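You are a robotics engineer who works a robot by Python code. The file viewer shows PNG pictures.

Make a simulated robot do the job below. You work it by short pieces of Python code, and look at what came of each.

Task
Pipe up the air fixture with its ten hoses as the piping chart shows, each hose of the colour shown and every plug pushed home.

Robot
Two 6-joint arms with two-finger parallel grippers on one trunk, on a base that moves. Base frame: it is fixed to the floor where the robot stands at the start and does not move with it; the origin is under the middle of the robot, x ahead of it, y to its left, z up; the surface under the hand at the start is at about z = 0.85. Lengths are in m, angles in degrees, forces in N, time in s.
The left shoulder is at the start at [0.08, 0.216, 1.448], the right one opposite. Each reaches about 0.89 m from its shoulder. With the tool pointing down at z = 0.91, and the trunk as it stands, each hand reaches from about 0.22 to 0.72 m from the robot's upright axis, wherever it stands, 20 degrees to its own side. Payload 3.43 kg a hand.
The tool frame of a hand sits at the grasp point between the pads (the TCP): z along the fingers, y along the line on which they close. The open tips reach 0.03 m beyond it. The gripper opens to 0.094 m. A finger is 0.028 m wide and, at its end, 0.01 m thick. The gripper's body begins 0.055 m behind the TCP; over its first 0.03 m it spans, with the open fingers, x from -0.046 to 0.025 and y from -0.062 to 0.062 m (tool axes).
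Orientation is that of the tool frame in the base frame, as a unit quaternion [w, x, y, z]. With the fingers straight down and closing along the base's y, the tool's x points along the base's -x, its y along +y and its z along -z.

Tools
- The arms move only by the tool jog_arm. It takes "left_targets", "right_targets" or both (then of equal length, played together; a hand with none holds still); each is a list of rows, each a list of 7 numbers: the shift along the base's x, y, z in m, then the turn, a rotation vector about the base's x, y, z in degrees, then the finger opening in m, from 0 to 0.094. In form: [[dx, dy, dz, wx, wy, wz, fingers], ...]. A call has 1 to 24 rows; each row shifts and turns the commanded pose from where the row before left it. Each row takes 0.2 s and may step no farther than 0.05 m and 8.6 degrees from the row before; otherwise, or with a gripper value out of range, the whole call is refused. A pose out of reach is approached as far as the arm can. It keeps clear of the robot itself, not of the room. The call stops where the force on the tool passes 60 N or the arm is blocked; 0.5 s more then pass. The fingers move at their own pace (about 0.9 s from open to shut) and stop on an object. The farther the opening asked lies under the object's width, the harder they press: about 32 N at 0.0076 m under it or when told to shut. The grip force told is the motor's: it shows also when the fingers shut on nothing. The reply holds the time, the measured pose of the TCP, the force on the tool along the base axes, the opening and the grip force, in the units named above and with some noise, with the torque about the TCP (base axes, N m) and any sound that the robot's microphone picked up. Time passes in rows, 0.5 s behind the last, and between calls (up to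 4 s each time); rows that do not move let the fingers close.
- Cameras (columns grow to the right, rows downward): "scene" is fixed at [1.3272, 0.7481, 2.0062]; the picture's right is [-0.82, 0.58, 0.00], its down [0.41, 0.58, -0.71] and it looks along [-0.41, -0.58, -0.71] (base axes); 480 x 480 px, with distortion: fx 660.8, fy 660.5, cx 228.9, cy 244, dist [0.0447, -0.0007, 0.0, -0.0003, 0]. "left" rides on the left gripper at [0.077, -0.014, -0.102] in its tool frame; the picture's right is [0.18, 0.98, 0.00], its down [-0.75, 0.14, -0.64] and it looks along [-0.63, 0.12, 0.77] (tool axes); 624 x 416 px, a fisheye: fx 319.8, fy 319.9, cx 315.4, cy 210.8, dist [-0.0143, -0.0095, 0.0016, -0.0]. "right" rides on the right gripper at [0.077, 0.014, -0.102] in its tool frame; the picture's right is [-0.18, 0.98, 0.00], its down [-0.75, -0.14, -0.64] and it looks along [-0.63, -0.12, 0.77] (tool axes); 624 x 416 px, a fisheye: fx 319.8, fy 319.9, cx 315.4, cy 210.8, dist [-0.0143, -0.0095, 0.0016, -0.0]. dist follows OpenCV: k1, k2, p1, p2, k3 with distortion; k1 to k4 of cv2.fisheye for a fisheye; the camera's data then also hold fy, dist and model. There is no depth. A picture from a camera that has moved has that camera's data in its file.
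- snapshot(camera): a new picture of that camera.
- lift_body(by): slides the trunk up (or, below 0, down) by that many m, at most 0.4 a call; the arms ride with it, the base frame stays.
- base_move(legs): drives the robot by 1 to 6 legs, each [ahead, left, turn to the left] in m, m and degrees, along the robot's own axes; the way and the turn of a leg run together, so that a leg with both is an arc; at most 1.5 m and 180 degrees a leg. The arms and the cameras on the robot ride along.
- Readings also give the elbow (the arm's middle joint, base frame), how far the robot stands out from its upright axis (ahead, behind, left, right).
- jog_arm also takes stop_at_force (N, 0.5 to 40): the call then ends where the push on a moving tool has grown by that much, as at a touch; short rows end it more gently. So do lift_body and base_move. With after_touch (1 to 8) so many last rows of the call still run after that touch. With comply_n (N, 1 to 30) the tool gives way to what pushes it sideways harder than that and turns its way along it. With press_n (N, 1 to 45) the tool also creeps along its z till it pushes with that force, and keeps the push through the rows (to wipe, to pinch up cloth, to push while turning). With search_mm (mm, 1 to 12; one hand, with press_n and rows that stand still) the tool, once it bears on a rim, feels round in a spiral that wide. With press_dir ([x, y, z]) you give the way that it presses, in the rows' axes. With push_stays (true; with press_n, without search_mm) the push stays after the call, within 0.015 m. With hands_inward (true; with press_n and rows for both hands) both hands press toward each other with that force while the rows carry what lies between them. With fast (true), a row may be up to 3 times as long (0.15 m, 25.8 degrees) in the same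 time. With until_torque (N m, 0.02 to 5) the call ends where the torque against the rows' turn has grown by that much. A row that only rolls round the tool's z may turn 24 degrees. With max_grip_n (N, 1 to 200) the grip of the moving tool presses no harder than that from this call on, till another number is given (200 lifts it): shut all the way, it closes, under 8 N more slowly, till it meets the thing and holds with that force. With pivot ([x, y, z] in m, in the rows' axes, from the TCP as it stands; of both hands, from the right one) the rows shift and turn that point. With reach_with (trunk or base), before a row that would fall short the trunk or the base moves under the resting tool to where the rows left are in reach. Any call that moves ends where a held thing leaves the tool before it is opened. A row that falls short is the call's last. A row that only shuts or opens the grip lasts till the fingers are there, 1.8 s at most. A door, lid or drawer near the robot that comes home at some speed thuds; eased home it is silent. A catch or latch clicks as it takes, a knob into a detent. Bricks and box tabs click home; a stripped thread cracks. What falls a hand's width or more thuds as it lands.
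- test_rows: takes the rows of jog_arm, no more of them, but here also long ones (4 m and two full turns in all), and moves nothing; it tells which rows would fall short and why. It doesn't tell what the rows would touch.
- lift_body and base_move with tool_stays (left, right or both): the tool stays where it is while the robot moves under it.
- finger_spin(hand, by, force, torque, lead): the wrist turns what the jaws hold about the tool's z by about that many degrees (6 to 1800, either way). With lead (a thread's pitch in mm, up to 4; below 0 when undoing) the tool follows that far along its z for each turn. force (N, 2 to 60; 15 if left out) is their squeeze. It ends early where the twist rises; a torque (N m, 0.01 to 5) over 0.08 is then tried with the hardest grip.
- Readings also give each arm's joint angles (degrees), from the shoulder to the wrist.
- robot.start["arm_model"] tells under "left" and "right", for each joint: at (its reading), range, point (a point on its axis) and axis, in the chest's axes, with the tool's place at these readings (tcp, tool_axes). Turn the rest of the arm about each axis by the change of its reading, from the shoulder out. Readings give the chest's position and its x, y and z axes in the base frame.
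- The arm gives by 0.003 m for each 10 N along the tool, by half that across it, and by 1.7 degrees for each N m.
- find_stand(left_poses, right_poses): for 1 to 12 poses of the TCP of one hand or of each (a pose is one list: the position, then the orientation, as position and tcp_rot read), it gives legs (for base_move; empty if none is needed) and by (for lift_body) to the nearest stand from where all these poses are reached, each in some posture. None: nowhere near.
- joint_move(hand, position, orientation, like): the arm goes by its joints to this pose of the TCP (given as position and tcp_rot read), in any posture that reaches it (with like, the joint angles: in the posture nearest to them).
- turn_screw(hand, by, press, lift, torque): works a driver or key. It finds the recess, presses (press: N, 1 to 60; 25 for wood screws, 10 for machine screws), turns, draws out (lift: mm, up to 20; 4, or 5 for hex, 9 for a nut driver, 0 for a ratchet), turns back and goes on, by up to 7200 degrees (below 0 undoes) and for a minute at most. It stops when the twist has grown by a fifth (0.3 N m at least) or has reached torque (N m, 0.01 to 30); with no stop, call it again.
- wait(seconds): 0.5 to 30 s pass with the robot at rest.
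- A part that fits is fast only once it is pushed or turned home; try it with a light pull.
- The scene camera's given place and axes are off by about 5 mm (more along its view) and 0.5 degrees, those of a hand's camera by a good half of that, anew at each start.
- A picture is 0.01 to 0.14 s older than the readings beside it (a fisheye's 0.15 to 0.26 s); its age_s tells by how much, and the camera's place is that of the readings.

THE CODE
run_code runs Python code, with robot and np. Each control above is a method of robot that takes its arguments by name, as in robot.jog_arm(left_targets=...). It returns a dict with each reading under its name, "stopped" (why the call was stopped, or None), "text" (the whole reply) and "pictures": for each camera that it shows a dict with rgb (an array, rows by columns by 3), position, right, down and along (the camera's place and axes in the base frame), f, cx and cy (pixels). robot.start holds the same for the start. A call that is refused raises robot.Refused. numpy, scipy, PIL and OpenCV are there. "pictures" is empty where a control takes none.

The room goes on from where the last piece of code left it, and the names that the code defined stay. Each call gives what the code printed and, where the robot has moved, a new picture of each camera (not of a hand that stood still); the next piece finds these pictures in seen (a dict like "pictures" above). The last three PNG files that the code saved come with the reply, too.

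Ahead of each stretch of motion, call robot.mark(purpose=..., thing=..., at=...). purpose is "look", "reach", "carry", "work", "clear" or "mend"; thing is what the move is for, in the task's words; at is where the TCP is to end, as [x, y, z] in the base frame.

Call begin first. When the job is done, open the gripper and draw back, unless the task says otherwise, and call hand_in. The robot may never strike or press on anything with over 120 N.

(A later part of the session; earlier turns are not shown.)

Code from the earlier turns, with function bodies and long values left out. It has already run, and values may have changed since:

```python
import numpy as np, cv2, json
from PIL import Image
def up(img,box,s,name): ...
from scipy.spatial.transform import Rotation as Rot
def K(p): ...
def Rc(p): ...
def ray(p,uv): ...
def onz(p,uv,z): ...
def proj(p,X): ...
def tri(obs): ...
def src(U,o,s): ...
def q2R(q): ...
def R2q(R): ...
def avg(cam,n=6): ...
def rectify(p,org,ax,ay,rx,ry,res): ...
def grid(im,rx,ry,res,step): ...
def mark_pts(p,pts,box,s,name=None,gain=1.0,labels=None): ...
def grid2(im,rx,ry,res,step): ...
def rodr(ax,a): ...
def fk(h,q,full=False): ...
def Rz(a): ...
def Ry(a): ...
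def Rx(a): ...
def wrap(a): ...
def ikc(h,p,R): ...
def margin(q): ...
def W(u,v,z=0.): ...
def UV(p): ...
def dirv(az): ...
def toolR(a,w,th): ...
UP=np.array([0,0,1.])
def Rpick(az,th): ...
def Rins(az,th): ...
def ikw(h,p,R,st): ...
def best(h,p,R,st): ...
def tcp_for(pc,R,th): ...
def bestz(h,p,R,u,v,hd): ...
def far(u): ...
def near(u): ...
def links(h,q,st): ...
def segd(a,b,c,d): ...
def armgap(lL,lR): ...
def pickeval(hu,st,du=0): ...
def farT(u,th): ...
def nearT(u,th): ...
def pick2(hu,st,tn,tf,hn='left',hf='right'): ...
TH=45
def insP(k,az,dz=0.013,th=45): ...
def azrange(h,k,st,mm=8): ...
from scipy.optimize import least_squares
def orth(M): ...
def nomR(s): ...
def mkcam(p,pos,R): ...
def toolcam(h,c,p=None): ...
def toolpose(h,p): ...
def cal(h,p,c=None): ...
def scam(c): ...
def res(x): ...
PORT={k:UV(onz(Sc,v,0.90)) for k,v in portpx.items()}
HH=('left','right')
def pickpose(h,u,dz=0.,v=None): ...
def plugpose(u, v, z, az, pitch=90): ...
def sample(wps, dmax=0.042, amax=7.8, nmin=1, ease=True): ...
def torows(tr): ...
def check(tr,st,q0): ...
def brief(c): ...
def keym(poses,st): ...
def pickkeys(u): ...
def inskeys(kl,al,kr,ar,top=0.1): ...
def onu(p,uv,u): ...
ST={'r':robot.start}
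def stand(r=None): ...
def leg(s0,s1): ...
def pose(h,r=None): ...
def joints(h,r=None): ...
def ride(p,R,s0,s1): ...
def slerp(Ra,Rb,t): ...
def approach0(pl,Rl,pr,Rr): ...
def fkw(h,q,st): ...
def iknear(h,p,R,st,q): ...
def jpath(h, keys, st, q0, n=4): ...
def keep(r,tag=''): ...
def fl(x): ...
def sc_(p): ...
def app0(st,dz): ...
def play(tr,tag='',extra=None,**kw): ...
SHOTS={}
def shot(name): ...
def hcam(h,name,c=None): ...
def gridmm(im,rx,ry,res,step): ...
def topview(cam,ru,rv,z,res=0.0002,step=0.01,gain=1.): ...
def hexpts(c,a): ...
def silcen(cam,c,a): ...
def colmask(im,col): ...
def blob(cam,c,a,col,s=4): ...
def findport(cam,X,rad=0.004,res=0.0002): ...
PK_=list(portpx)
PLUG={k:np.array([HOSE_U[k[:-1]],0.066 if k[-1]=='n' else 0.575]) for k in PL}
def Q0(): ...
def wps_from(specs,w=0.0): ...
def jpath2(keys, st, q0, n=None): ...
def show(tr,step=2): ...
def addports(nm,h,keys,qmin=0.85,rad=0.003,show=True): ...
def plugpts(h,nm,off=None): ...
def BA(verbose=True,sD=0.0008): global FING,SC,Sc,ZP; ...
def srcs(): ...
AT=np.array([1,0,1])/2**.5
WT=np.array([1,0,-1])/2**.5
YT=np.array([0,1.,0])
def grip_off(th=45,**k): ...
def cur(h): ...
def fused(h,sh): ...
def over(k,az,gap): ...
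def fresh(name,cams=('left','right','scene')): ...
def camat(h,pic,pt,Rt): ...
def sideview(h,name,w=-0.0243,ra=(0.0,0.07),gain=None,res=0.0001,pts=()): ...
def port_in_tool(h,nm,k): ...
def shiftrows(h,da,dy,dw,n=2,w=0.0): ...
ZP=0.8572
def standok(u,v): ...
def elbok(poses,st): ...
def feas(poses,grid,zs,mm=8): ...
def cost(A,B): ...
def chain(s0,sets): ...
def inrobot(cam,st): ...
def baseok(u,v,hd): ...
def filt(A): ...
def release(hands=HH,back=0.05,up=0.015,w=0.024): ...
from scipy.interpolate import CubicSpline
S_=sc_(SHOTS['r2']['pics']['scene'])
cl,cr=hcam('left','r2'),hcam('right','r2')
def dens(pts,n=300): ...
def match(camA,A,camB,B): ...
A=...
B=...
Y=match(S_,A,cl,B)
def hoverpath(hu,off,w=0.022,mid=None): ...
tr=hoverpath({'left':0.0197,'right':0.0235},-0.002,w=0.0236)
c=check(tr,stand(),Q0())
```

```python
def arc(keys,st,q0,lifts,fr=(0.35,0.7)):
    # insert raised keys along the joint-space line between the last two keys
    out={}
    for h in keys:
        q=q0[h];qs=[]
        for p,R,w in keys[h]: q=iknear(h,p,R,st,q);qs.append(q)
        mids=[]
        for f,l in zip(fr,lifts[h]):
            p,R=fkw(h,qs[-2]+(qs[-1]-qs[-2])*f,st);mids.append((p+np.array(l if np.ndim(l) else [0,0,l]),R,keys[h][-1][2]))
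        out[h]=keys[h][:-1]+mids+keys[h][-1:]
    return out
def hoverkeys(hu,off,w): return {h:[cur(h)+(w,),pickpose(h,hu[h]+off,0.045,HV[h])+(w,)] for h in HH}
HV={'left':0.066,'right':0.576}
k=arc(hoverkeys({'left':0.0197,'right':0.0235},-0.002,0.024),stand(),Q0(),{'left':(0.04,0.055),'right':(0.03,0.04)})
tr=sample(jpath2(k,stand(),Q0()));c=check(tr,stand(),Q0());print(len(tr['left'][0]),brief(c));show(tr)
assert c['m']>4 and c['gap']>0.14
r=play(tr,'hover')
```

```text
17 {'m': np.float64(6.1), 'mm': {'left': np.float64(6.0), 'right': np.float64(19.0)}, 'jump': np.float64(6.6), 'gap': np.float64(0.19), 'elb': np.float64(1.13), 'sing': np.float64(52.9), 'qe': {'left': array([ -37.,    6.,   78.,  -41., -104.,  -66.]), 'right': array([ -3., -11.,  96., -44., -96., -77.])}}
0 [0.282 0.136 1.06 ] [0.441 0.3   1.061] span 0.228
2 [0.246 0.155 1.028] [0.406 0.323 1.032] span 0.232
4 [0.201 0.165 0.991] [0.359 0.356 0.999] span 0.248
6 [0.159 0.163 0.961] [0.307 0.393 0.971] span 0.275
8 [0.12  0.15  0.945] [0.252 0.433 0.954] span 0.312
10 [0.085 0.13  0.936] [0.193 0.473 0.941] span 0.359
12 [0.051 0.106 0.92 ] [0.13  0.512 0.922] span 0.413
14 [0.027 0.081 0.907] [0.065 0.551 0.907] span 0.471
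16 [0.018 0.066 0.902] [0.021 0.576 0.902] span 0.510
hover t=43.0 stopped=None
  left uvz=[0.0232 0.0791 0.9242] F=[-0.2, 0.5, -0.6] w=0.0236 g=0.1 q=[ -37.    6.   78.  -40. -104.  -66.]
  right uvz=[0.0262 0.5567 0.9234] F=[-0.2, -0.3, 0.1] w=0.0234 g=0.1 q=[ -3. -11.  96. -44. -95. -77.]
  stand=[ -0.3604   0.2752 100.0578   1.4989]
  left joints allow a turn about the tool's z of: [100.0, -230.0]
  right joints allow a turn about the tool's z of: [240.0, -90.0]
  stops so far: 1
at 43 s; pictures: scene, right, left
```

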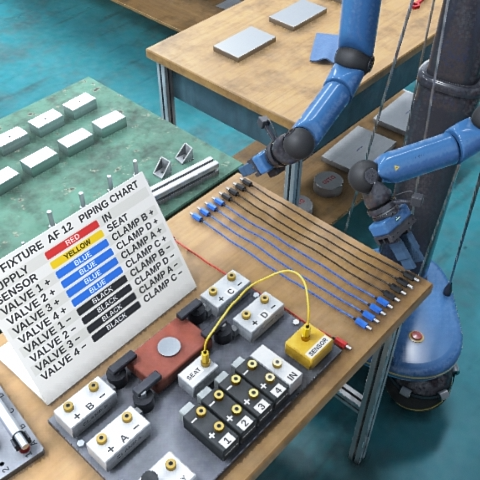

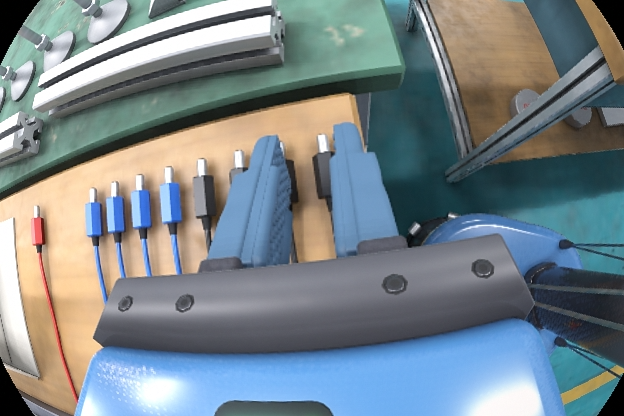

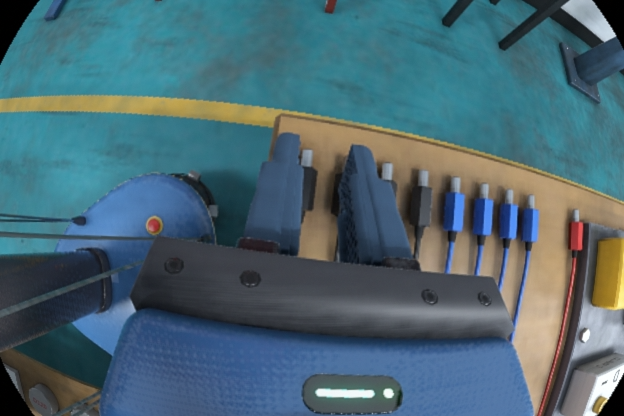

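```python
def pickview(nm,hu,gain=(1.5,1.0)):
    ims=[]
    for h,g in zip(HH,gain):
        v0=HV[h];ru=(round(hu-0.045,2),round(hu-0.045,2)+0.1);ims.append(topview(hcam(h,nm),ru,(round(v0-0.035,2),round(v0-0.035,2)+0.07),ZP,res=0.00015,step=0.005,gain=g))
        print(h,'tcp',UV(fused(h,SHOTS[nm])[0]))
    Image.fromarray(np.hstack(ims)).save('a.png')
fresh('h2');pickview('h2',0.03)
for h,e in(('left','n'),('right','f')):
    for k in('b4','b3'):
        cam=hcam(h,'h2');b=blob(cam,W(*PLUG[k+e],ZP),dirv(0),'b');print(h,k,b[1],UV(onz(cam,b[0],ZP))[:2]-PLUG[k+e])
```

```text
left tcp [0.0226 0.0788 0.9244]
right tcp [0.0261 0.5572 0.9235]
left b4 0.9536990253957097 [-0.0003 -0.0025]
left b3 0.993268483865129 [ 0.     -0.0022]
right b4 0.520155127419125 [-0.0055  0.0002]
right b3 0.5649550555048843 [-0.0053  0.0001]
at 43 s; pictures: a.png
```

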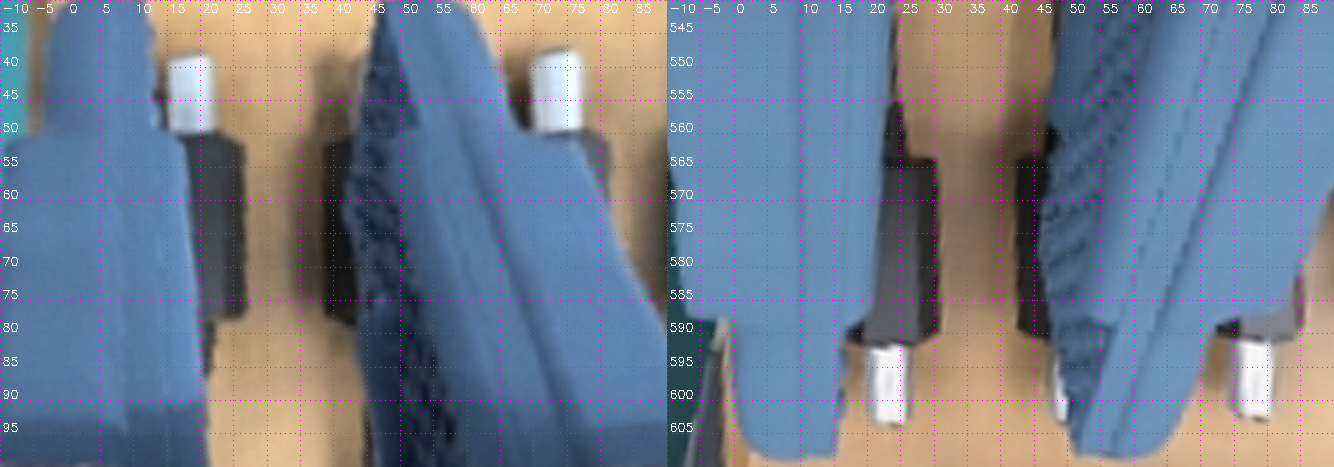

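```python
def grasp_tr(nm,pl,off,w=0.020,z=0.8818,az={'left':180,'right':0}):
    wp={}
    for h in HH:
        p,R=fused(h,SHOTS[nm]);Rt=Rpick(az[h],TH);pt=tcp_for(W(pl[h][0]+off,pl[h][1],ZP),Rt,TH);pt[2]=z
        wp[h]=[(p,R,w),(pt+[0,0,0.02],Rt,w),(pt,Rt,w)]
    return sample(wp,dmax=0.013)
CLOSE={h:[[0,0,0,0,0,0,0.0]]*2 for h in HH}
def tostand(pose_,s_from,s_to): return ride(pose_[0],pose_[1],s_from,s_to)
sP=stand();sI=(-0.31,0.275,75,1.325)
g=grasp_tr('h2',{'left':(0.0187,0.064),'right':(0.023,0.5775)},-0.0017)
def carryplan(start,sP,sI,fin,f=0.6,lift=(0.04,0.04),q0=None,zmid=None):
    # arms at the pick stand go the fraction f of the joint way to the final (robot-relative) pose
    q0=q0 or Q0();keys={}
    for h in HH:
        p,R=start[h];up1=(p+UP*0.035+(dirv(0) if h=='left' else -dirv(0))*0.012,R,0.)
        qa=iknear(h,up1[0],R,sP,q0[h]);qb=iknear(h,*fin[h],sI,QI[h]);pm,Rm=fkw(h,qa+(qb-qa)*f,sP)
        if zmid: pm[2]=max(pm[2],zmid)
        keys[h]=[(p,R,0.),up1,(pm,Rm,0.)]
    return keys
QI={'left':np.array([0,40,50,30,-70,-50]),'right':np.array([0,40,50,0,-60,-10])}
fin={'left':plugpose(*over('2-',50,0.012)),'right':plugpose(0.335,0.285,0.95,100)}
start={h:(g[h][0][-1],g[h][1][-1].as_matrix()) for h in HH}
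print({h:iknear(h,*fin[h],sI,QI[h]) for h in HH})
k=carryplan(start,sP,sI,fin,0.55,zmid=1.02);tr=sample(jpath2(k,sP,Q0()));c=check(tr,sP,Q0());print(brief(c));show(tr)
sI2=sI[:3]+(sP[3],)
k2={h:[tostand(k[h][-1],sP,sI2)+(0.,),tostand(fin[h],sI,sI2)+(0.,)] for h in HH}
tr2=sample(jpath2(k2,sI2,c['qe']));c2=check(tr2,sI2,c['qe']);print(brief(c2));show(tr2)
```

```text
{'left': array([ 19.8381,  53.1767,  38.4721,  34.6556, -61.2585, -53.4993]), 'right': array([-37.508 ,  25.5748,  88.5294,  -9.3769, -70.0408,  12.1413])}
{'m': np.float64(11.14), 'mm': {'left': np.float64(11.0), 'right': np.float64(20.0)}, 'jump': np.float64(6.52), 'gap': np.float64(0.15), 'elb': np.float64(1.13), 'sing': np.float64(86.04), 'qe': {'left': array([ -7.,  31.,  68.,   1., -92., -58.]), 'right': array([-23.,   9.,  96., -24., -86., -29.])}}
0 [0.017 0.064 0.858] [0.021 0.578 0.858] span 0.514
2 [0.024 0.078 0.893] [0.034 0.545 0.895] span 0.467
4 [0.068 0.087 0.901] [0.085 0.481 0.907] span 0.395
6 [0.125 0.083 0.919] [0.132 0.421 0.926] span 0.338
8 [0.181 0.066 0.947] [0.174 0.36  0.953] span 0.294
10 [0.239 0.034 0.984] [0.211 0.3   0.989] span 0.268
11 [0.25  0.026 0.993] [0.217 0.288 0.997] span 0.265
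{'m': np.float64(18.47), 'mm': {'left': np.float64(18.0), 'right': np.float64(30.0)}, 'jump': np.float64(5.79), 'gap': np.float64(0.23), 'elb': np.float64(1.15), 'sing': np.float64(61.26), 'qe': {'left': array([ 20.,  53.,  38.,  35., -61., -53.]), 'right': array([-38.,  26.,  89.,  -9., -70.,  12.])}}
0 [0.349 0.308 0.993] [0.208 0.532 0.997] span 0.265
2 [0.404 0.293 1.01 ] [0.248 0.483 1.018] span 0.246
4 [0.471 0.26  1.041] [0.288 0.417 1.05 ] span 0.242
6 [0.528 0.213 1.078] [0.315 0.355 1.084] span 0.256
8 [0.573 0.155 1.116] [0.332 0.296 1.117] span 0.279
9 [0.581 0.143 1.124] [0.335 0.285 1.124] span 0.284
at 43 s; pictures: none, as the robot has not moved
```

```python
def liftkeys(start,mid):
    return {h:[start[h]+(0.,),(start[h][0]+UP*0.035+(dirv(0) if h=='left' else -dirv(0))*0.012,start[h][1],0.),plugpose(*mid[h])+(0.,)] for h in HH}
mid={'left':(0.29,0.08,1.03,35,80),'right':(0.22,0.35,1.03,125,80)}
k=liftkeys(start,mid);tr=sample(jpath2(k,sP,Q0()));c=check(tr,sP,Q0());print(brief(c));show(tr)
for f in(0.5,1):
    s=tuple(np.array(sP)+(np.array(sI2)-sP)*f);qs={h:iknear(h,*k[h][-1][:2],s,c['qe'][h]) for h in HH};print({h:(np.round(q),round(margin(q))) for h,q in qs.items()},armgap(*[links(h,qs[h],s) for h in HH]))
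assert c['m']>5 and c['gap']>0.14
robot.mark(purpose='reach',thing='black hose plugs',at=fl(g['left'][0][-1]))
r=play(g,'grasp',extra=CLOSE)
```

```text
{'m': np.float64(11.11), 'mm': {'left': np.float64(11.0), 'right': np.float64(20.0)}, 'jump': np.float64(6.84), 'gap': np.float64(0.17), 'elb': np.float64(1.13), 'sing': np.float64(79.73), 'qe': {'left': array([ -1.,  31.,  68.,  31., -83., -64.]), 'right': array([  3.,   1., 110.,  16., -80., -26.])}}
0 [0.017 0.064 0.858] [0.021 0.578 0.858] span 0.514
2 [0.019 0.078 0.891] [0.036 0.556 0.908] span 0.478
4 [0.036 0.096 0.884] [0.066 0.519 0.922] span 0.426
6 [0.069 0.113 0.884] [0.094 0.481 0.93 ] span 0.371
8 [0.113 0.128 0.898] [0.123 0.444 0.942] span 0.319
10 [0.166 0.13  0.926] [0.153 0.409 0.962] span 0.282
12 [0.221 0.118 0.965] [0.183 0.379 0.989] span 0.265
14 [0.279 0.088 1.018] [0.214 0.354 1.022] span 0.274
15 [0.29 0.08 1.03] [0.22 0.35 1.03] span 0.279
{'left': (array([ 14.,  19.,  87.,  32., -90., -62.]), 25), 'right': (array([-12.,   5., 106.,  14., -78., -24.]), 37)} 0.309006842616979
{'left': (array([ 32.,   9., 100.,  33., -96., -65.]), 19), 'right': (array([-26.,   9., 101.,  14., -77., -23.]), 38)} 0.3090107409074039
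grasp t=45.2 stopped=None
  left uvz=[0.0166 0.08   0.8814] F=[-0.3, 0.2, 0.3] w=0.0143 g=32.2 q=[-38.   7.  68. -39. -98. -60.]
  right uvz=[0.0198 0.5618 0.8816] F=[0.8, 0.6, 1.2] w=0.0146 g=31.4 q=[ -2. -10.  87. -44. -89. -72.]
  stand=[ -0.3609   0.2751 100.0578   1.4989]
  left_mean force: [0.1, -0.06, 1.12]
  right_mean force: [-0.37, 0.44, 1.22]
  left joints allow a turn about the tool's z of: [110.0, -230.0]
  right joints allow a turn about the tool's z of: [240.0, -100.0]
  stops so far: 1
at 45 s; pictures: scene, right, left
```

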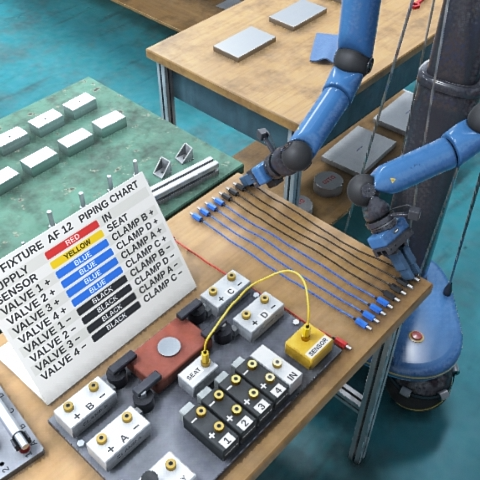

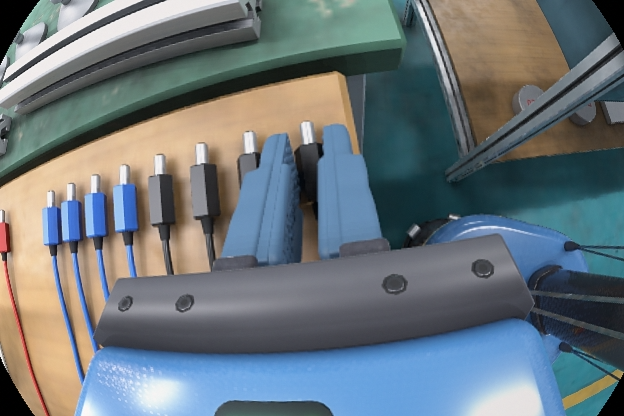

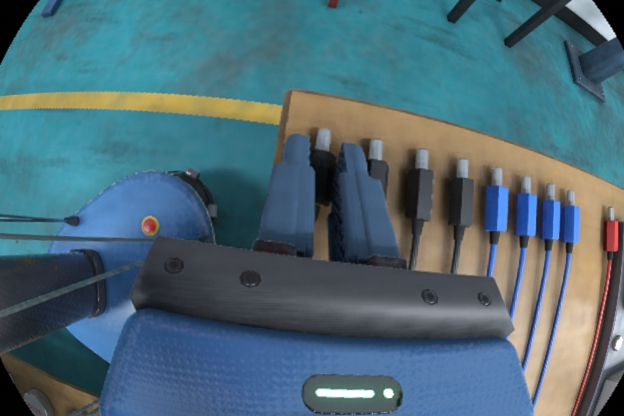

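```python
fresh('g2',HH)
Image.fromarray(np.hstack([sideview(h,'g2',ra=(-0.01,0.05)) for h in HH])).save('b.png');pickview('g2',0.03)
```

```text
left tcp [0.0166 0.08   0.8811]
right tcp [0.0201 0.5621 0.8821]
at 45 s; pictures: b.png, a.png
```

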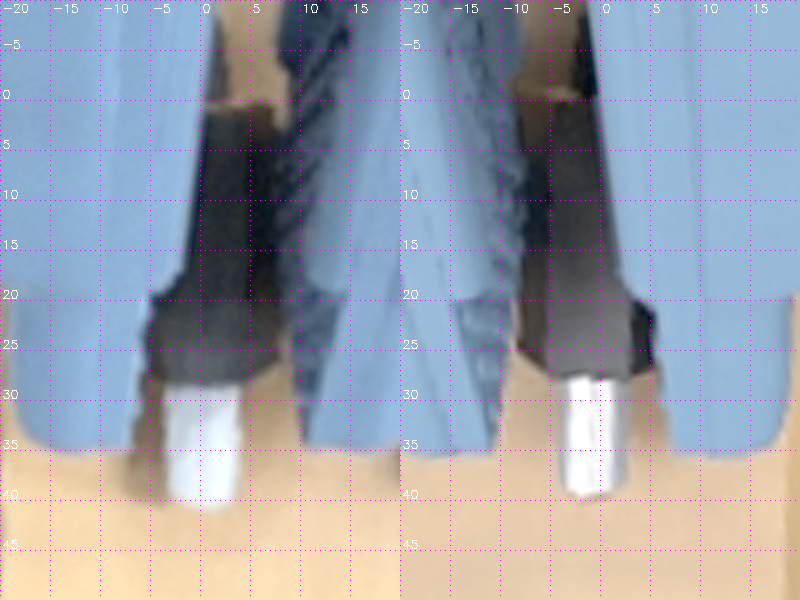

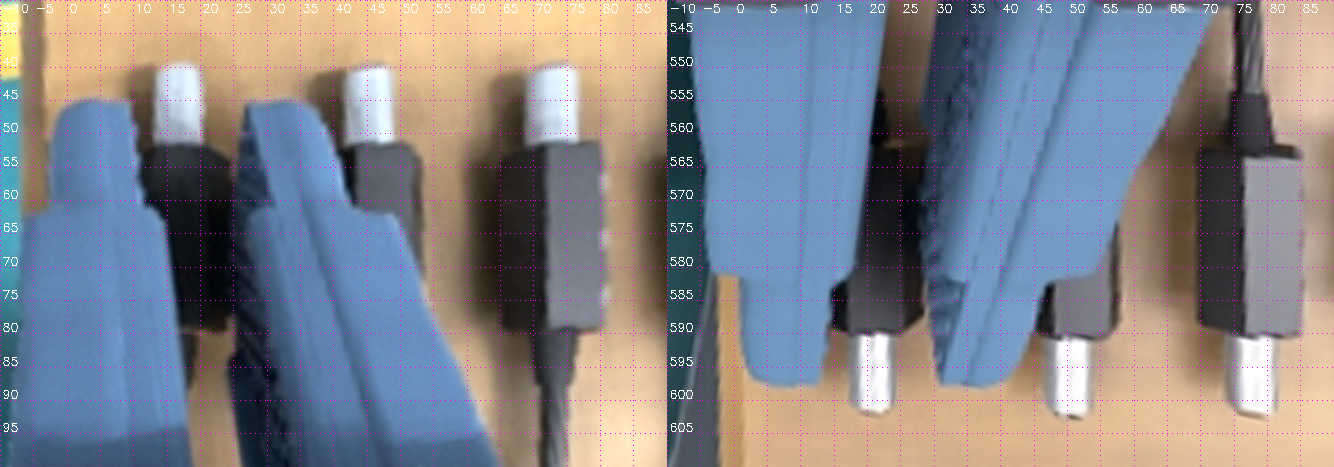

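```python
TIP={'left':(0.0408,0.0003),'right':(0.0397,-0.0007)}
sP=stand();start={h:cur(h) for h in HH}
tr=sample(jpath2(arc(liftkeys(start,mid),sP,Q0(),{'left':(0.03,0.025),'right':(0.0,0.0)}),sP,Q0()));c=check(tr,sP,Q0());print(brief(c));show(tr,4)
assert c['m']>4 and c['gap']>0.14
robot.mark(purpose='carry',thing='black hose to VALVE 2 - and CLAMP D -',at=fl(fin['left'][0]))
r=play(tr,'lift')
assert min(r['left_width'],r['right_width'])>0.012
r=keep(robot.base_move(legs=[leg(stand(),sI)],tool_stays='both'),'base')
```

```text
{'m': np.float64(11.11), 'mm': {'left': np.float64(11.0), 'right': np.float64(20.0)}, 'jump': np.float64(6.39), 'gap': np.float64(0.17), 'elb': np.float64(1.13), 'sing': np.float64(79.72), 'qe': {'left': array([ -1.,  31.,  68.,  31., -83., -64.]), 'right': array([  3.,   1., 110.,  16., -80., -26.])}}
0 [0.017 0.065 0.857] [0.02  0.577 0.857] span 0.512
4 [0.056 0.097 0.902] [0.061 0.523 0.894] span 0.426
8 [0.133 0.118 0.931] [0.124 0.454 0.914] span 0.336
12 [0.231 0.11  0.984] [0.188 0.386 0.976] span 0.280
15 [0.29 0.08 1.03] [0.22 0.35 1.03] span 0.279
lift t=48.8 stopped=None
  left uvz=[0.2766 0.0624 1.0498] F=[0.0, 0.0, -0.7] w=0.0143 g=32.4 q=[ -1.  31.  68.  32. -83. -64.]
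  right uvz=[0.2035 0.3618 1.0494] F=[0.3, -0.3, 0.5] w=0.0146 g=31.9 q=[  3.   1. 110.  16. -80. -26.]
  stand=[ -0.3607   0.2755 100.0578   1.4989]
  left joints allow a turn about the tool's z of: [100.0, -230.0]
  right joints allow a turn about the tool's z of: [190.0, -140.0]
  stops so far: 1
base t=53.3 stopped=None
  left uvz=[0.2762 0.0587 1.0514] F=[-0.5, -0.2, -0.6] w=0.0143 g=31.7 q=[ 32.   9. 100.  34. -96. -65.]
  right uvz=[0.2031 0.3599 1.0512] F=[0.5, -0.1, -0.5] w=0.0146 g=31.9 q=[-26.   9. 101.  14. -78. -23.]
  stand=[-0.3096  0.2752 75.2134  1.4989]
  stops so far: 1
at 53 s; pictures: scene, right, left
```

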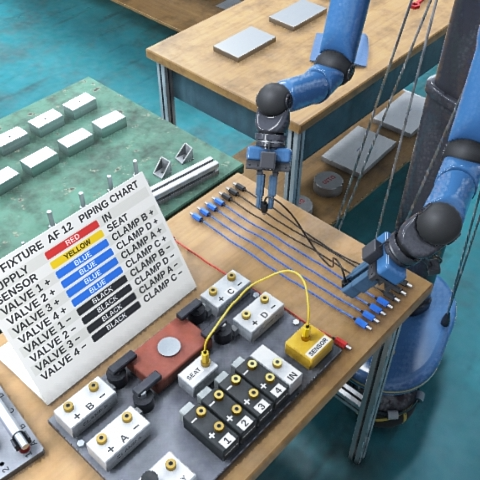

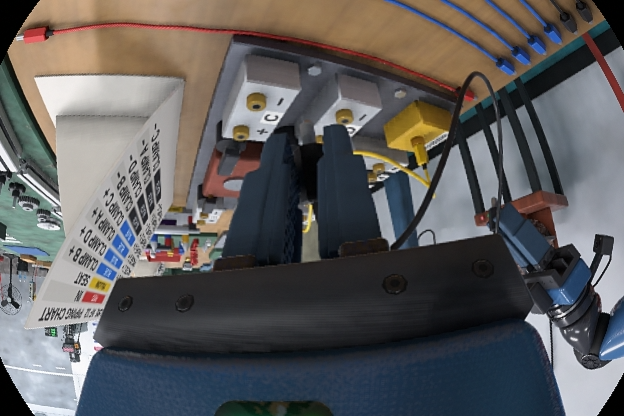

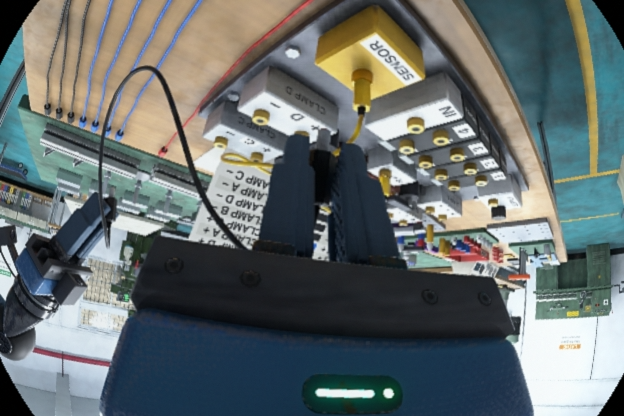

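```python
fresh('c2');cl,cr=hcam('left','c2'),hcam('right','c2');S_=sc_(SHOTS['c2']['pics']['scene'])
A=[(243,248),(222,220),(200,185),(183,140),(168,95),(152,68),(130,73),(110,105),(102,150),(101,200),(108,245)]
B=[(500,228),(501,180),(500,130),(494,92),(478,73),(466,80),(458,105),(447,145),(430,195),(412,228),(395,246)]
print(np.round(match(cl,A,cr,B)[::4],3))
mark_pts(S_,[],(230,170,400,320),7,'a.png',gain=1.2)
```

```text
[[0.27  0.111 1.06 ]
 [0.261 0.124 1.053]
 [0.248 0.135 1.035]
 [0.236 0.143 1.012]
 [0.221 0.153 0.985]
 [0.199 0.174 0.954]
 [0.182 0.224 0.956]
 [0.186 0.256 0.982]
 [0.196 0.271 1.015]
 [0.21  0.288 1.049]]
at 53 s; pictures: a.png
```

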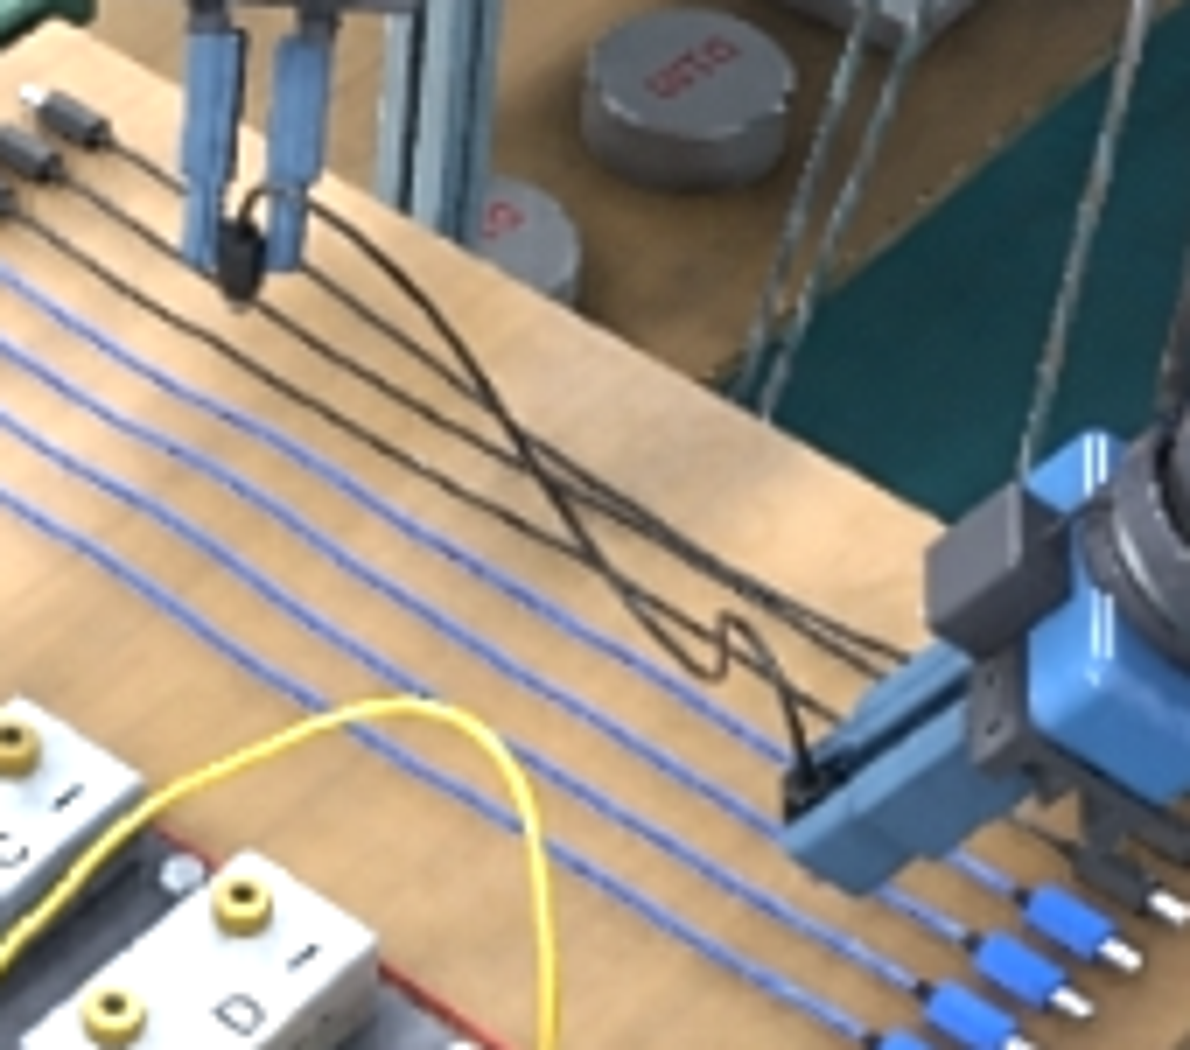

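```python
st=stand();dzT=st[3]-1.325
def plugpose2(h,u,v,gap,az):
    # pose that puts this hand's stem tip `gap` over port level at (u,v)
    R=Rins(az,TH);a,y=TIP[h]; return W(u,v,0.9122+gap)-R@(AT*a+YT*y+WT*-0.0243),R
fin={'left':plugpose2('left',*PORT['2-'][:2],0.014,50),'right':plugpose2('right',0.335,0.287,0.014,100)}
k={h:[cur(h)+(0.,),(fin[h][0]+UP*dzT,fin[h][1],0.)] for h in HH}
k=arc(k,st,Q0(),{'left':(0.05,0.04),'right':(0.05,0.04)},fr=(0.3,0.65))
tr=sample(jpath2(k,st,Q0()));c=check(tr,st,Q0());print(brief(c));show(tr)
assert c['m']>4 and c['gap']>0.14
r=play(tr,'carry')
r=keep(robot.lift_body(by=-dzT),'trunk')
```

```text
{'m': np.float64(18.59), 'mm': {'left': np.float64(19.0), 'right': np.float64(31.0)}, 'jump': np.float64(12.43), 'gap': np.float64(0.26), 'elb': np.float64(1.15), 'sing': np.float64(61.56), 'qe': {'left': array([ 20.,  53.,  39.,  35., -62., -53.]), 'right': array([-37.,  25.,  89.,  -9., -70.,  12.])}}
0 [0.288 0.076 1.032] [0.22  0.348 1.032] span 0.280
2 [0.344 0.077 1.065] [0.241 0.341 1.072] span 0.283
4 [0.416 0.087 1.1  ] [0.268 0.33  1.112] span 0.285
6 [0.493 0.105 1.114] [0.297 0.315 1.124] span 0.287
8 [0.567 0.135 1.125] [0.328 0.293 1.128] span 0.286
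9 [0.581 0.143 1.126] [0.335 0.286 1.124] span 0.285
carry t=55.5 stopped=None
  left uvz=[0.5608 0.1293 1.1394] F=[0.2, -0.6, -0.2] w=0.0143 g=31.8 q=[ 20.  53.  39.  34. -61. -53.]
  right uvz=[0.3104 0.29   1.1386] F=[0.2, 0.5, -0.8] w=0.0146 g=31.8 q=[-37.  25.  89.  -9. -70.  12.]
  stand=[-0.3096  0.2753 75.2252  1.4989]
  left joints allow a turn about the tool's z of: [120.0, -220.0]
  right joints allow a turn about the tool's z of: [160.0, -180.0]
  stops so far: 1
trunk t=58.5 stopped=None
  left uvz=[0.5618 0.1279 0.9669] F=[0.3, 0.4, 0.0] w=0.0143 g=31.7 q=[ 20.  53.  39.  35. -61. -53.]
  right uvz=[0.3102 0.2896 0.9659] F=[-0.5, 0.0, -0.5] w=0.0146 g=32.3 q=[-37.  25.  89.  -9. -70.  12.]
  stand=[-0.3115  0.2757 75.2191  1.3246]
  stops so far: 1
at 58 s; pictures: scene, right, left
```

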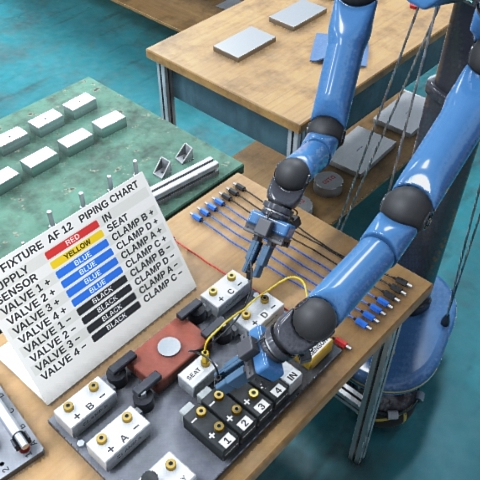

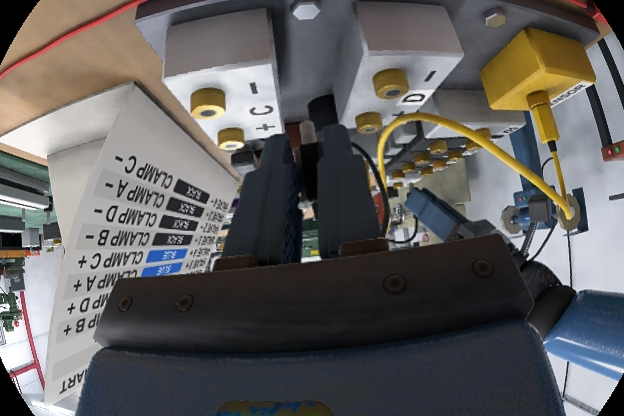

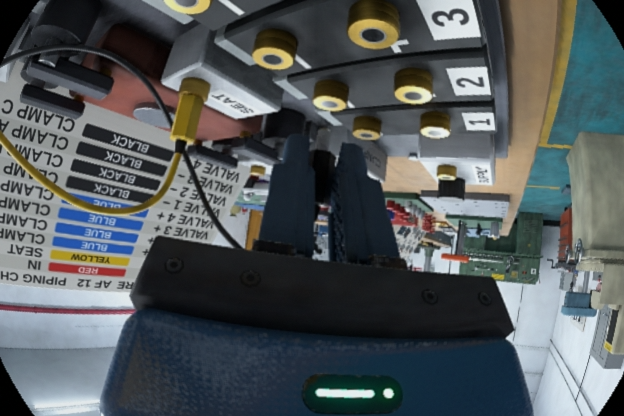

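```python
fresh('i4');cl,cr=hcam('left','i4'),hcam('right','i4');S_=sc_(SHOTS['i4']['pics']['scene'])
mark_pts(S_,[W(*PORT['D-']),W(*PORT['D+'])],(190,240,330,390),7,'a.png',gain=1.1)
mark_pts(cr,[W(*PORT[k])+[0,0,z] for k in('D-','D+') for z in(0,0.02,0.04)],(280,40,600,270),4,'b.png',gain=1.3)
A=[(571,212),(545,188),(510,162),(470,137),(430,118),(405,117),(388,130),(380,160),(381,185)]
for a in A:
    print(a,[(np.round(UV(onu(cr,a,u))[1:],3).tolist(),np.round(src(proj(S_,onu(cr,a,u)),(0,0),1)).tolist()) for u in(0.29,0.31,0.34,0.38,0.42)])
```

```text
(571, 212) [([0.177, 0.989], [303.0, 275.0]), ([0.154, 0.99], [306.0, 286.0]), ([0.119, 0.992], [310.0, 303.0]), ([0.072, 0.994], [317.0, 326.0]), ([0.025, 0.996], [323.0, 352.0])]
(545, 188) [([0.193, 0.977], [297.0, 275.0]), ([0.173, 0.976], [298.0, 286.0]), ([0.142, 0.974], [300.0, 302.0]), ([0.102, 0.971], [304.0, 325.0]), ([0.062, 0.969], [307.0, 350.0])]
(510, 162) [([0.211, 0.965], [290.0, 275.0]), ([0.194, 0.961], [290.0, 285.0]), ([0.169, 0.956], [290.0, 301.0]), ([0.136, 0.948], [290.0, 323.0]), ([0.102, 0.941], [289.0, 346.0])]
(470, 137) [([0.228, 0.954], [283.0, 274.0]), ([0.215, 0.948], [282.0, 284.0]), ([0.195, 0.94], [280.0, 300.0]), ([0.169, 0.928], [277.0, 321.0]), ([0.142, 0.916], [274.0, 343.0])]
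(430, 118) [([0.244, 0.946], [278.0, 273.0]), ([0.234, 0.939], [275.0, 283.0]), ([0.218, 0.928], [271.0, 298.0]), ([0.198, 0.913], [266.0, 318.0]), ([0.177, 0.898], [260.0, 339.0])]
(405, 117) [([0.254, 0.945], [274.0, 271.0]), ([0.245, 0.938], [271.0, 280.0]), ([0.233, 0.926], [266.0, 294.0]), ([0.216, 0.911], [259.0, 314.0]), ([0.2, 0.896], [252.0, 333.0])]
(388, 130) [([0.261, 0.95], [272.0, 268.0]), ([0.254, 0.943], [268.0, 277.0]), ([0.244, 0.933], [262.0, 290.0]), ([0.23, 0.92], [254.0, 308.0]), ([0.217, 0.907], [246.0, 326.0])]
(380, 160) [([0.266, 0.96], [270.0, 264.0]), ([0.26, 0.956], [266.0, 271.0]), ([0.251, 0.949], [260.0, 283.0]), ([0.239, 0.94], [251.0, 299.0]), ([0.228, 0.93], [243.0, 316.0])]
(381, 185) [([0.267, 0.969], [270.0, 261.0]), ([0.261, 0.966], [266.0, 268.0]), ([0.253, 0.962], [259.0, 279.0]), ([0.241, 0.956], [251.0, 294.0]), ([0.23, 0.95], [242.0, 309.0])]
at 58 s; pictures: a.png, b.png
```

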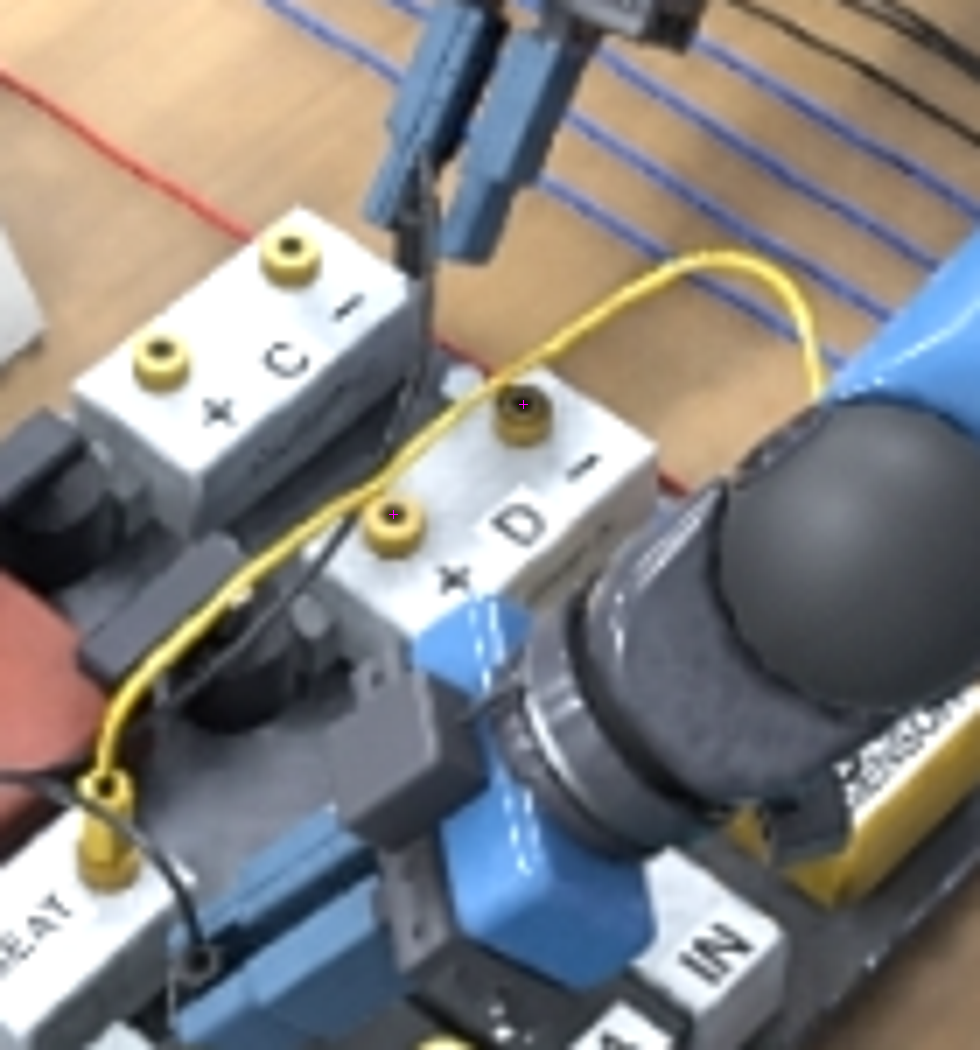

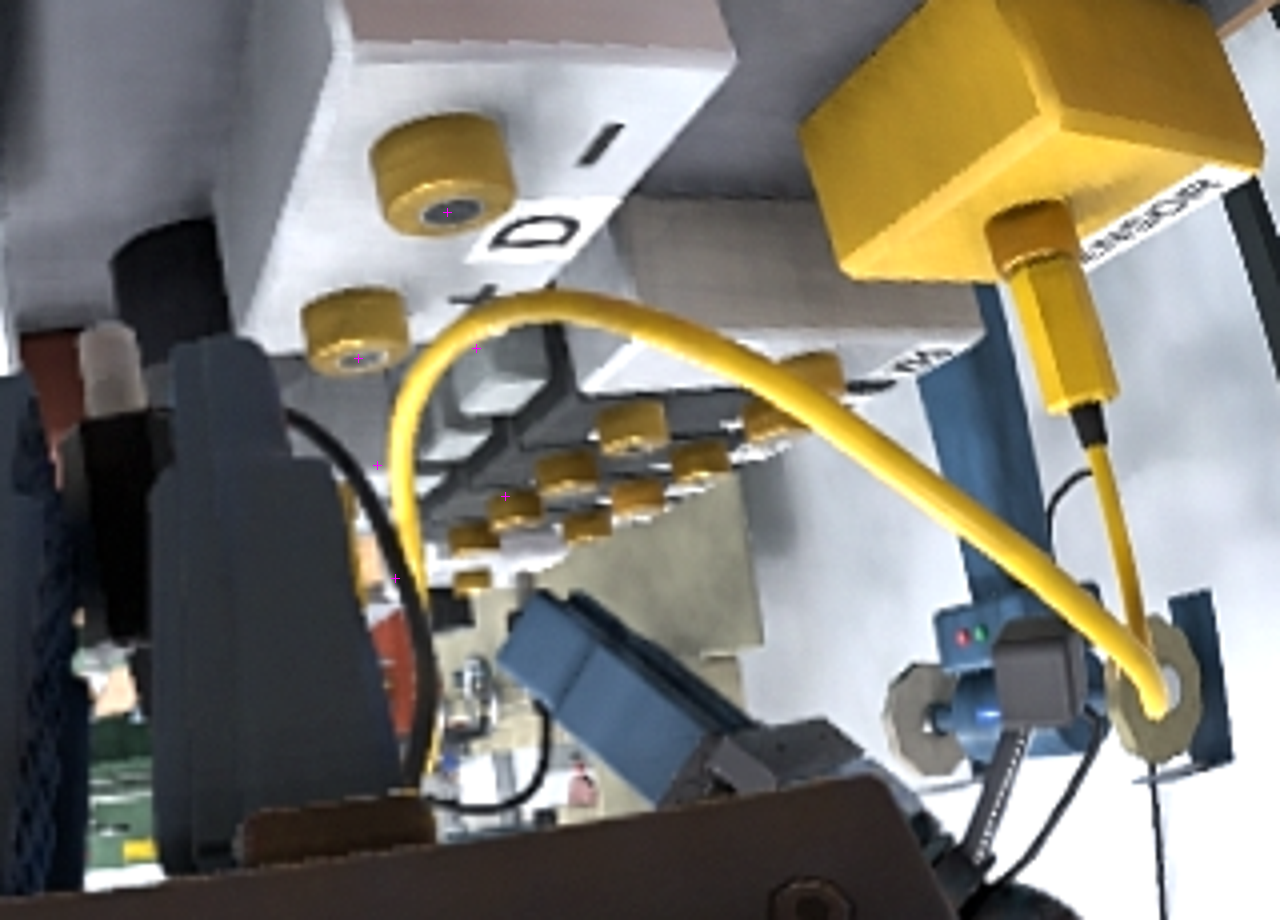

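```python
def visible(h,cam,X):
    uv=proj(cam,X)
    if not(10<uv[0]<614 and 8<uv[1]<230): return False
    d=X-cam['position']
    if -d[2]/np.linalg.norm(d)<0.17 or np.linalg.norm(d)>0.33: return False
    return True
def locate(h,nm,keys=None,qmin=0.88,sD=0.0009,rad=0.0045,verbose=True):
    cam=hcam(h,nm);pt,Rt=fused(h,SHOTS[nm]);obs=[]
    for k in keys or PK_:
        if k in DONE and not keys: continue
        X=W(*PORT[k])
        if not visible(h,cam,X): continue
        uv,q,Y=findport(cam,X,rad)
        if q>qmin: obs.append((k,uv,q))
    def f(d):
        c=camat(h,cam,pt+d[:3],Rot.from_rotvec(d[3:]).as_matrix()@Rt)
        e=(np.atleast_2d(proj(c,[W(*PORT[o[0]]) for o in obs]))-np.array([o[1] for o in obs])).ravel()/0.25 if obs else []
        return np.r_[e,d[:3]/sD,d[3:]/0.001]
    sol=least_squares(f,np.zeros(6),x_scale=1e-3,loss='soft_l1',f_scale=2.);d=sol.x
    if verbose: print(h,'ports',[(o[0],round(o[2],2)) for o in obs],'res',np.round(sol.fun[:-6]*0.25,1),'d mm',np.round(d*1000,1))
    LOC[(nm,h)]=obs
    return pt+d[:3],Rot.from_rotvec(d[3:]).as_matrix()@Rt
LOC={};DONE={'SENSOR','SEAT'}
def aim(h,k,nm,**kw):
    pt,Rt=locate(h,nm,**kw);a,y=TIP[h];tip=pt+Rt@(AT*a+YT*y+WT*WOFF[h]);d=W(*PORT[k])-tip
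    X=Rt.T@(W(*PORT[k])-pt);print('  ',h,k,'tip->port (u,v,z) mm',np.round((UV(W(*PORT[k]))-UV(tip))*1000,1),'port a,y,w',np.round(np.array([X@AT,X@YT,X@WT])*1000,1),'tilt',np.round(np.degrees(Rt@AT)[:2],1))
    return d,X,Rt
WOFF={'left':-0.0242,'right':-0.0243}
dl,Xl,_=aim('left','2-','i4');dr,Xr,_=aim('right','D-','i4')
Image.fromarray(sideview('left','i4',pts=[Xl])).save('a.png')
```

```text
left ports [('3-', 0.97), ('3+', 0.96), ('2-', 0.96), ('2+', 0.97), ('1-', 0.94), ('1+', 0.89)] res [ 0.4  0.2 -0.1  0.1 -1.4  0.1  0.1 -0.3 -0.   0.   0.4 -0.1] d mm [ 0.6 -0.1 -0.2 -0.4  0.2  0.5]
   left 2- tip->port (u,v,z) mm [ -0.1  -0.5 -13.9] port a,y,w [ 54.7   0.7 -23.7] tilt [ 0.2 -0.1]
right ports [('C+', 0.93), ('C-', 0.97), ('D-', 0.94)] res [ 0.3  0.  -0.1 -0.2 -0.1  0.1] d mm [ 1.2 -0.2 -0.7  0.2 -0.1  0.2]
   right D- tip->port (u,v,z) mm [  2.8 -48.3 -13.4] port a,y,w [ 53.1  46.3 -35.7] tilt [0.2 0.1]
at 58 s; pictures: a.png
```

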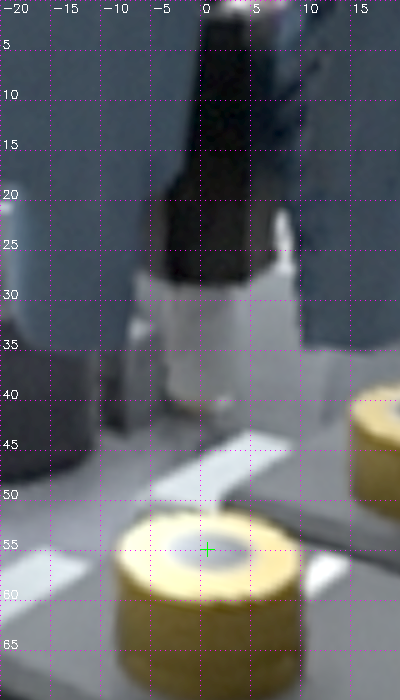

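```python
def pushrows(h,d,n=9,extra=0.0045,ff=0.0011):
    # d: tip -> port mouth; go over the mouth, in, and `extra` beyond home (the arm's give)
    gap=-d[2];tot=gap+0.0122+extra;z=cur(h)[1][:,2].copy();z[2]=0;z/=np.linalg.norm(z)
    n1=max(1,int(np.ceil((gap-0.002)/0.0048)));n2=max(n-n1,5);rows=[]
    for i in range(n1): rows.append(np.r_[d[:2]*([0.7,0.3]+[0]*9)[i] if n1>1 else d[:2],-(gap-0.002)/n1])
    rest=tot-(gap-0.002)
    for i in range(n2): rows.append(np.r_[z[:2]*(ff/2 if i>=n2-2 else 0),-rest/n2])
    return [list(map(float,np.r_[x,0,0,0,0.0])) for x in rows]
dl2=dl+cur('left')[1]@YT*0.0004
L=pushrows('left',dl2,9);n=len(L)
fz=np.r_[0.45,0.4,0.15,np.zeros(n-3)];fl_=np.r_[0,0.05,0.13,np.ones(n-4)*0.74/(n-4),0.08]
Rr=[list(map(float,[dr[0]*a,dr[1]*a,(dr[2]+0.0045)*b,0,0,0,0.0])) for a,b in zip(fl_,fz)]
robot.mark(purpose='work',thing='black plug into VALVE 2 -',at=fl(pose('left')[0]+dl2-UP*0.0122))
r=keep(robot.jog_arm(left_targets=L,right_targets=Rr,stop_at_force=25),'push')
```

```text
push t=61.7 stopped=None
  left uvz=[0.5609 0.1269 0.9433] F=[-4.8, -0.2, 10.7] w=0.0143 g=32.1 q=[ 20.  55.  30.  38. -55. -58.]
  right uvz=[0.3118 0.2421 0.9565] F=[-0.5, 0.4, -0.2] w=0.0146 g=32.2 q=[-42.  28.  82. -13. -67.  17.]
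  stand=[-0.3125  0.2752 75.2252  1.3266]
  left joints allow a turn about the tool's z of: [110.0, -230.0]
  right joints allow a turn about the tool's z of: [150.0, -190.0]
  stops so far: 1
at 62 s; pictures: scene, right, left
```

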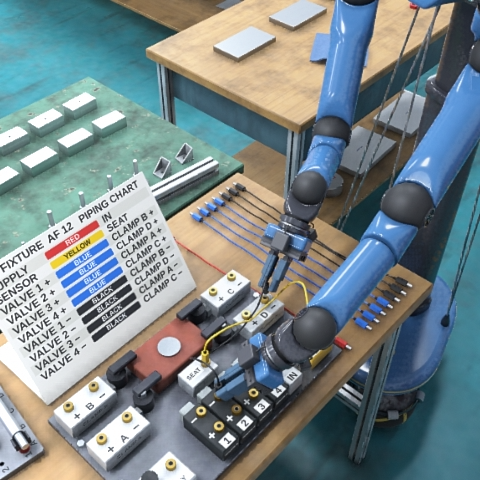

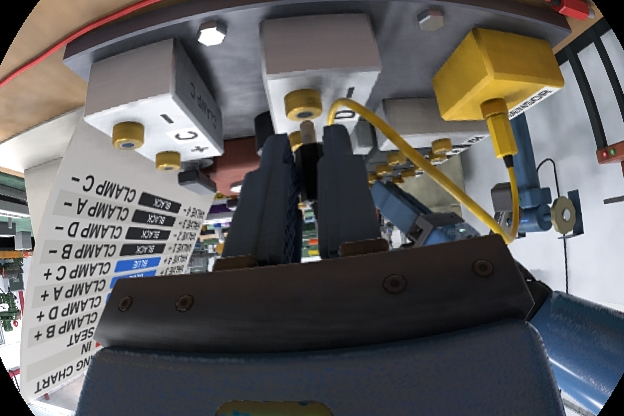

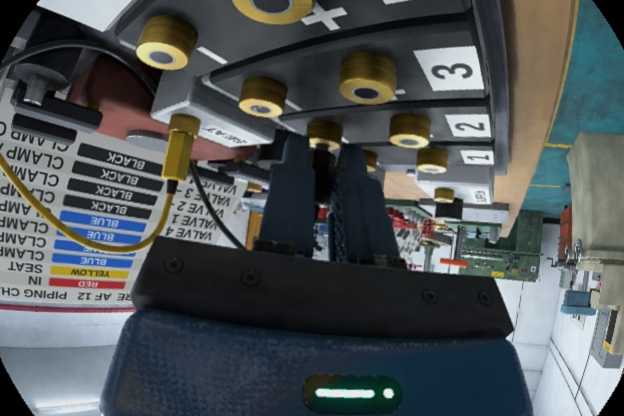

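```python
fresh('i5',HH)
dl,Xl,_=aim('left','2-','i5',keys=['3-','2+','3+','1+','4-']);dr,Xr,_=aim('right','D-','i5',keys=['D-','C-','C+'])
Image.fromarray(np.hstack([sideview('left','i5',pts=[Xl]),sideview('right','i5',pts=[Xr])])).save('a.png')
print(ST['r']['chest axes'],ST['r']['left_wrist_torque'])
```

```text
left ports [('3-', 0.95), ('2+', 0.95), ('3+', 0.96), ('4-', 0.96)] res [ 0.2  0.3 -0.1 -0.2  0.   0.1 -0.1 -0.1] d mm [ 0.6  0.2  0.3 -0.1 -0.  -0.2]
   left 2- tip->port (u,v,z) mm [0.1 0.6 9.4] port a,y,w [ 31.4  -0.1 -24.7] tilt [ 0.8 -0.2]
right ports [('D-', 0.93), ('C-', 0.92), ('C+', 0.92)] res [ 0.   0.2 -0.3 -0.1  0.3 -0.1] d mm [-0.5 -0.3 -0.4  0.5  0.3  0.1]
   right D- tip->port (u,v,z) mm [ 3.3 -0.2 -4.6] port a,y,w [ 44.3  -1.1 -27.6] tilt [0.3 0.2]
[[0.9987, -0.0519, 0.0018], [0.0519, 0.9987, 0.0004], [-0.0019, -0.0003, 1.0]] [-0.09, -0.11, 0.0]
at 62 s; pictures: a.png
```

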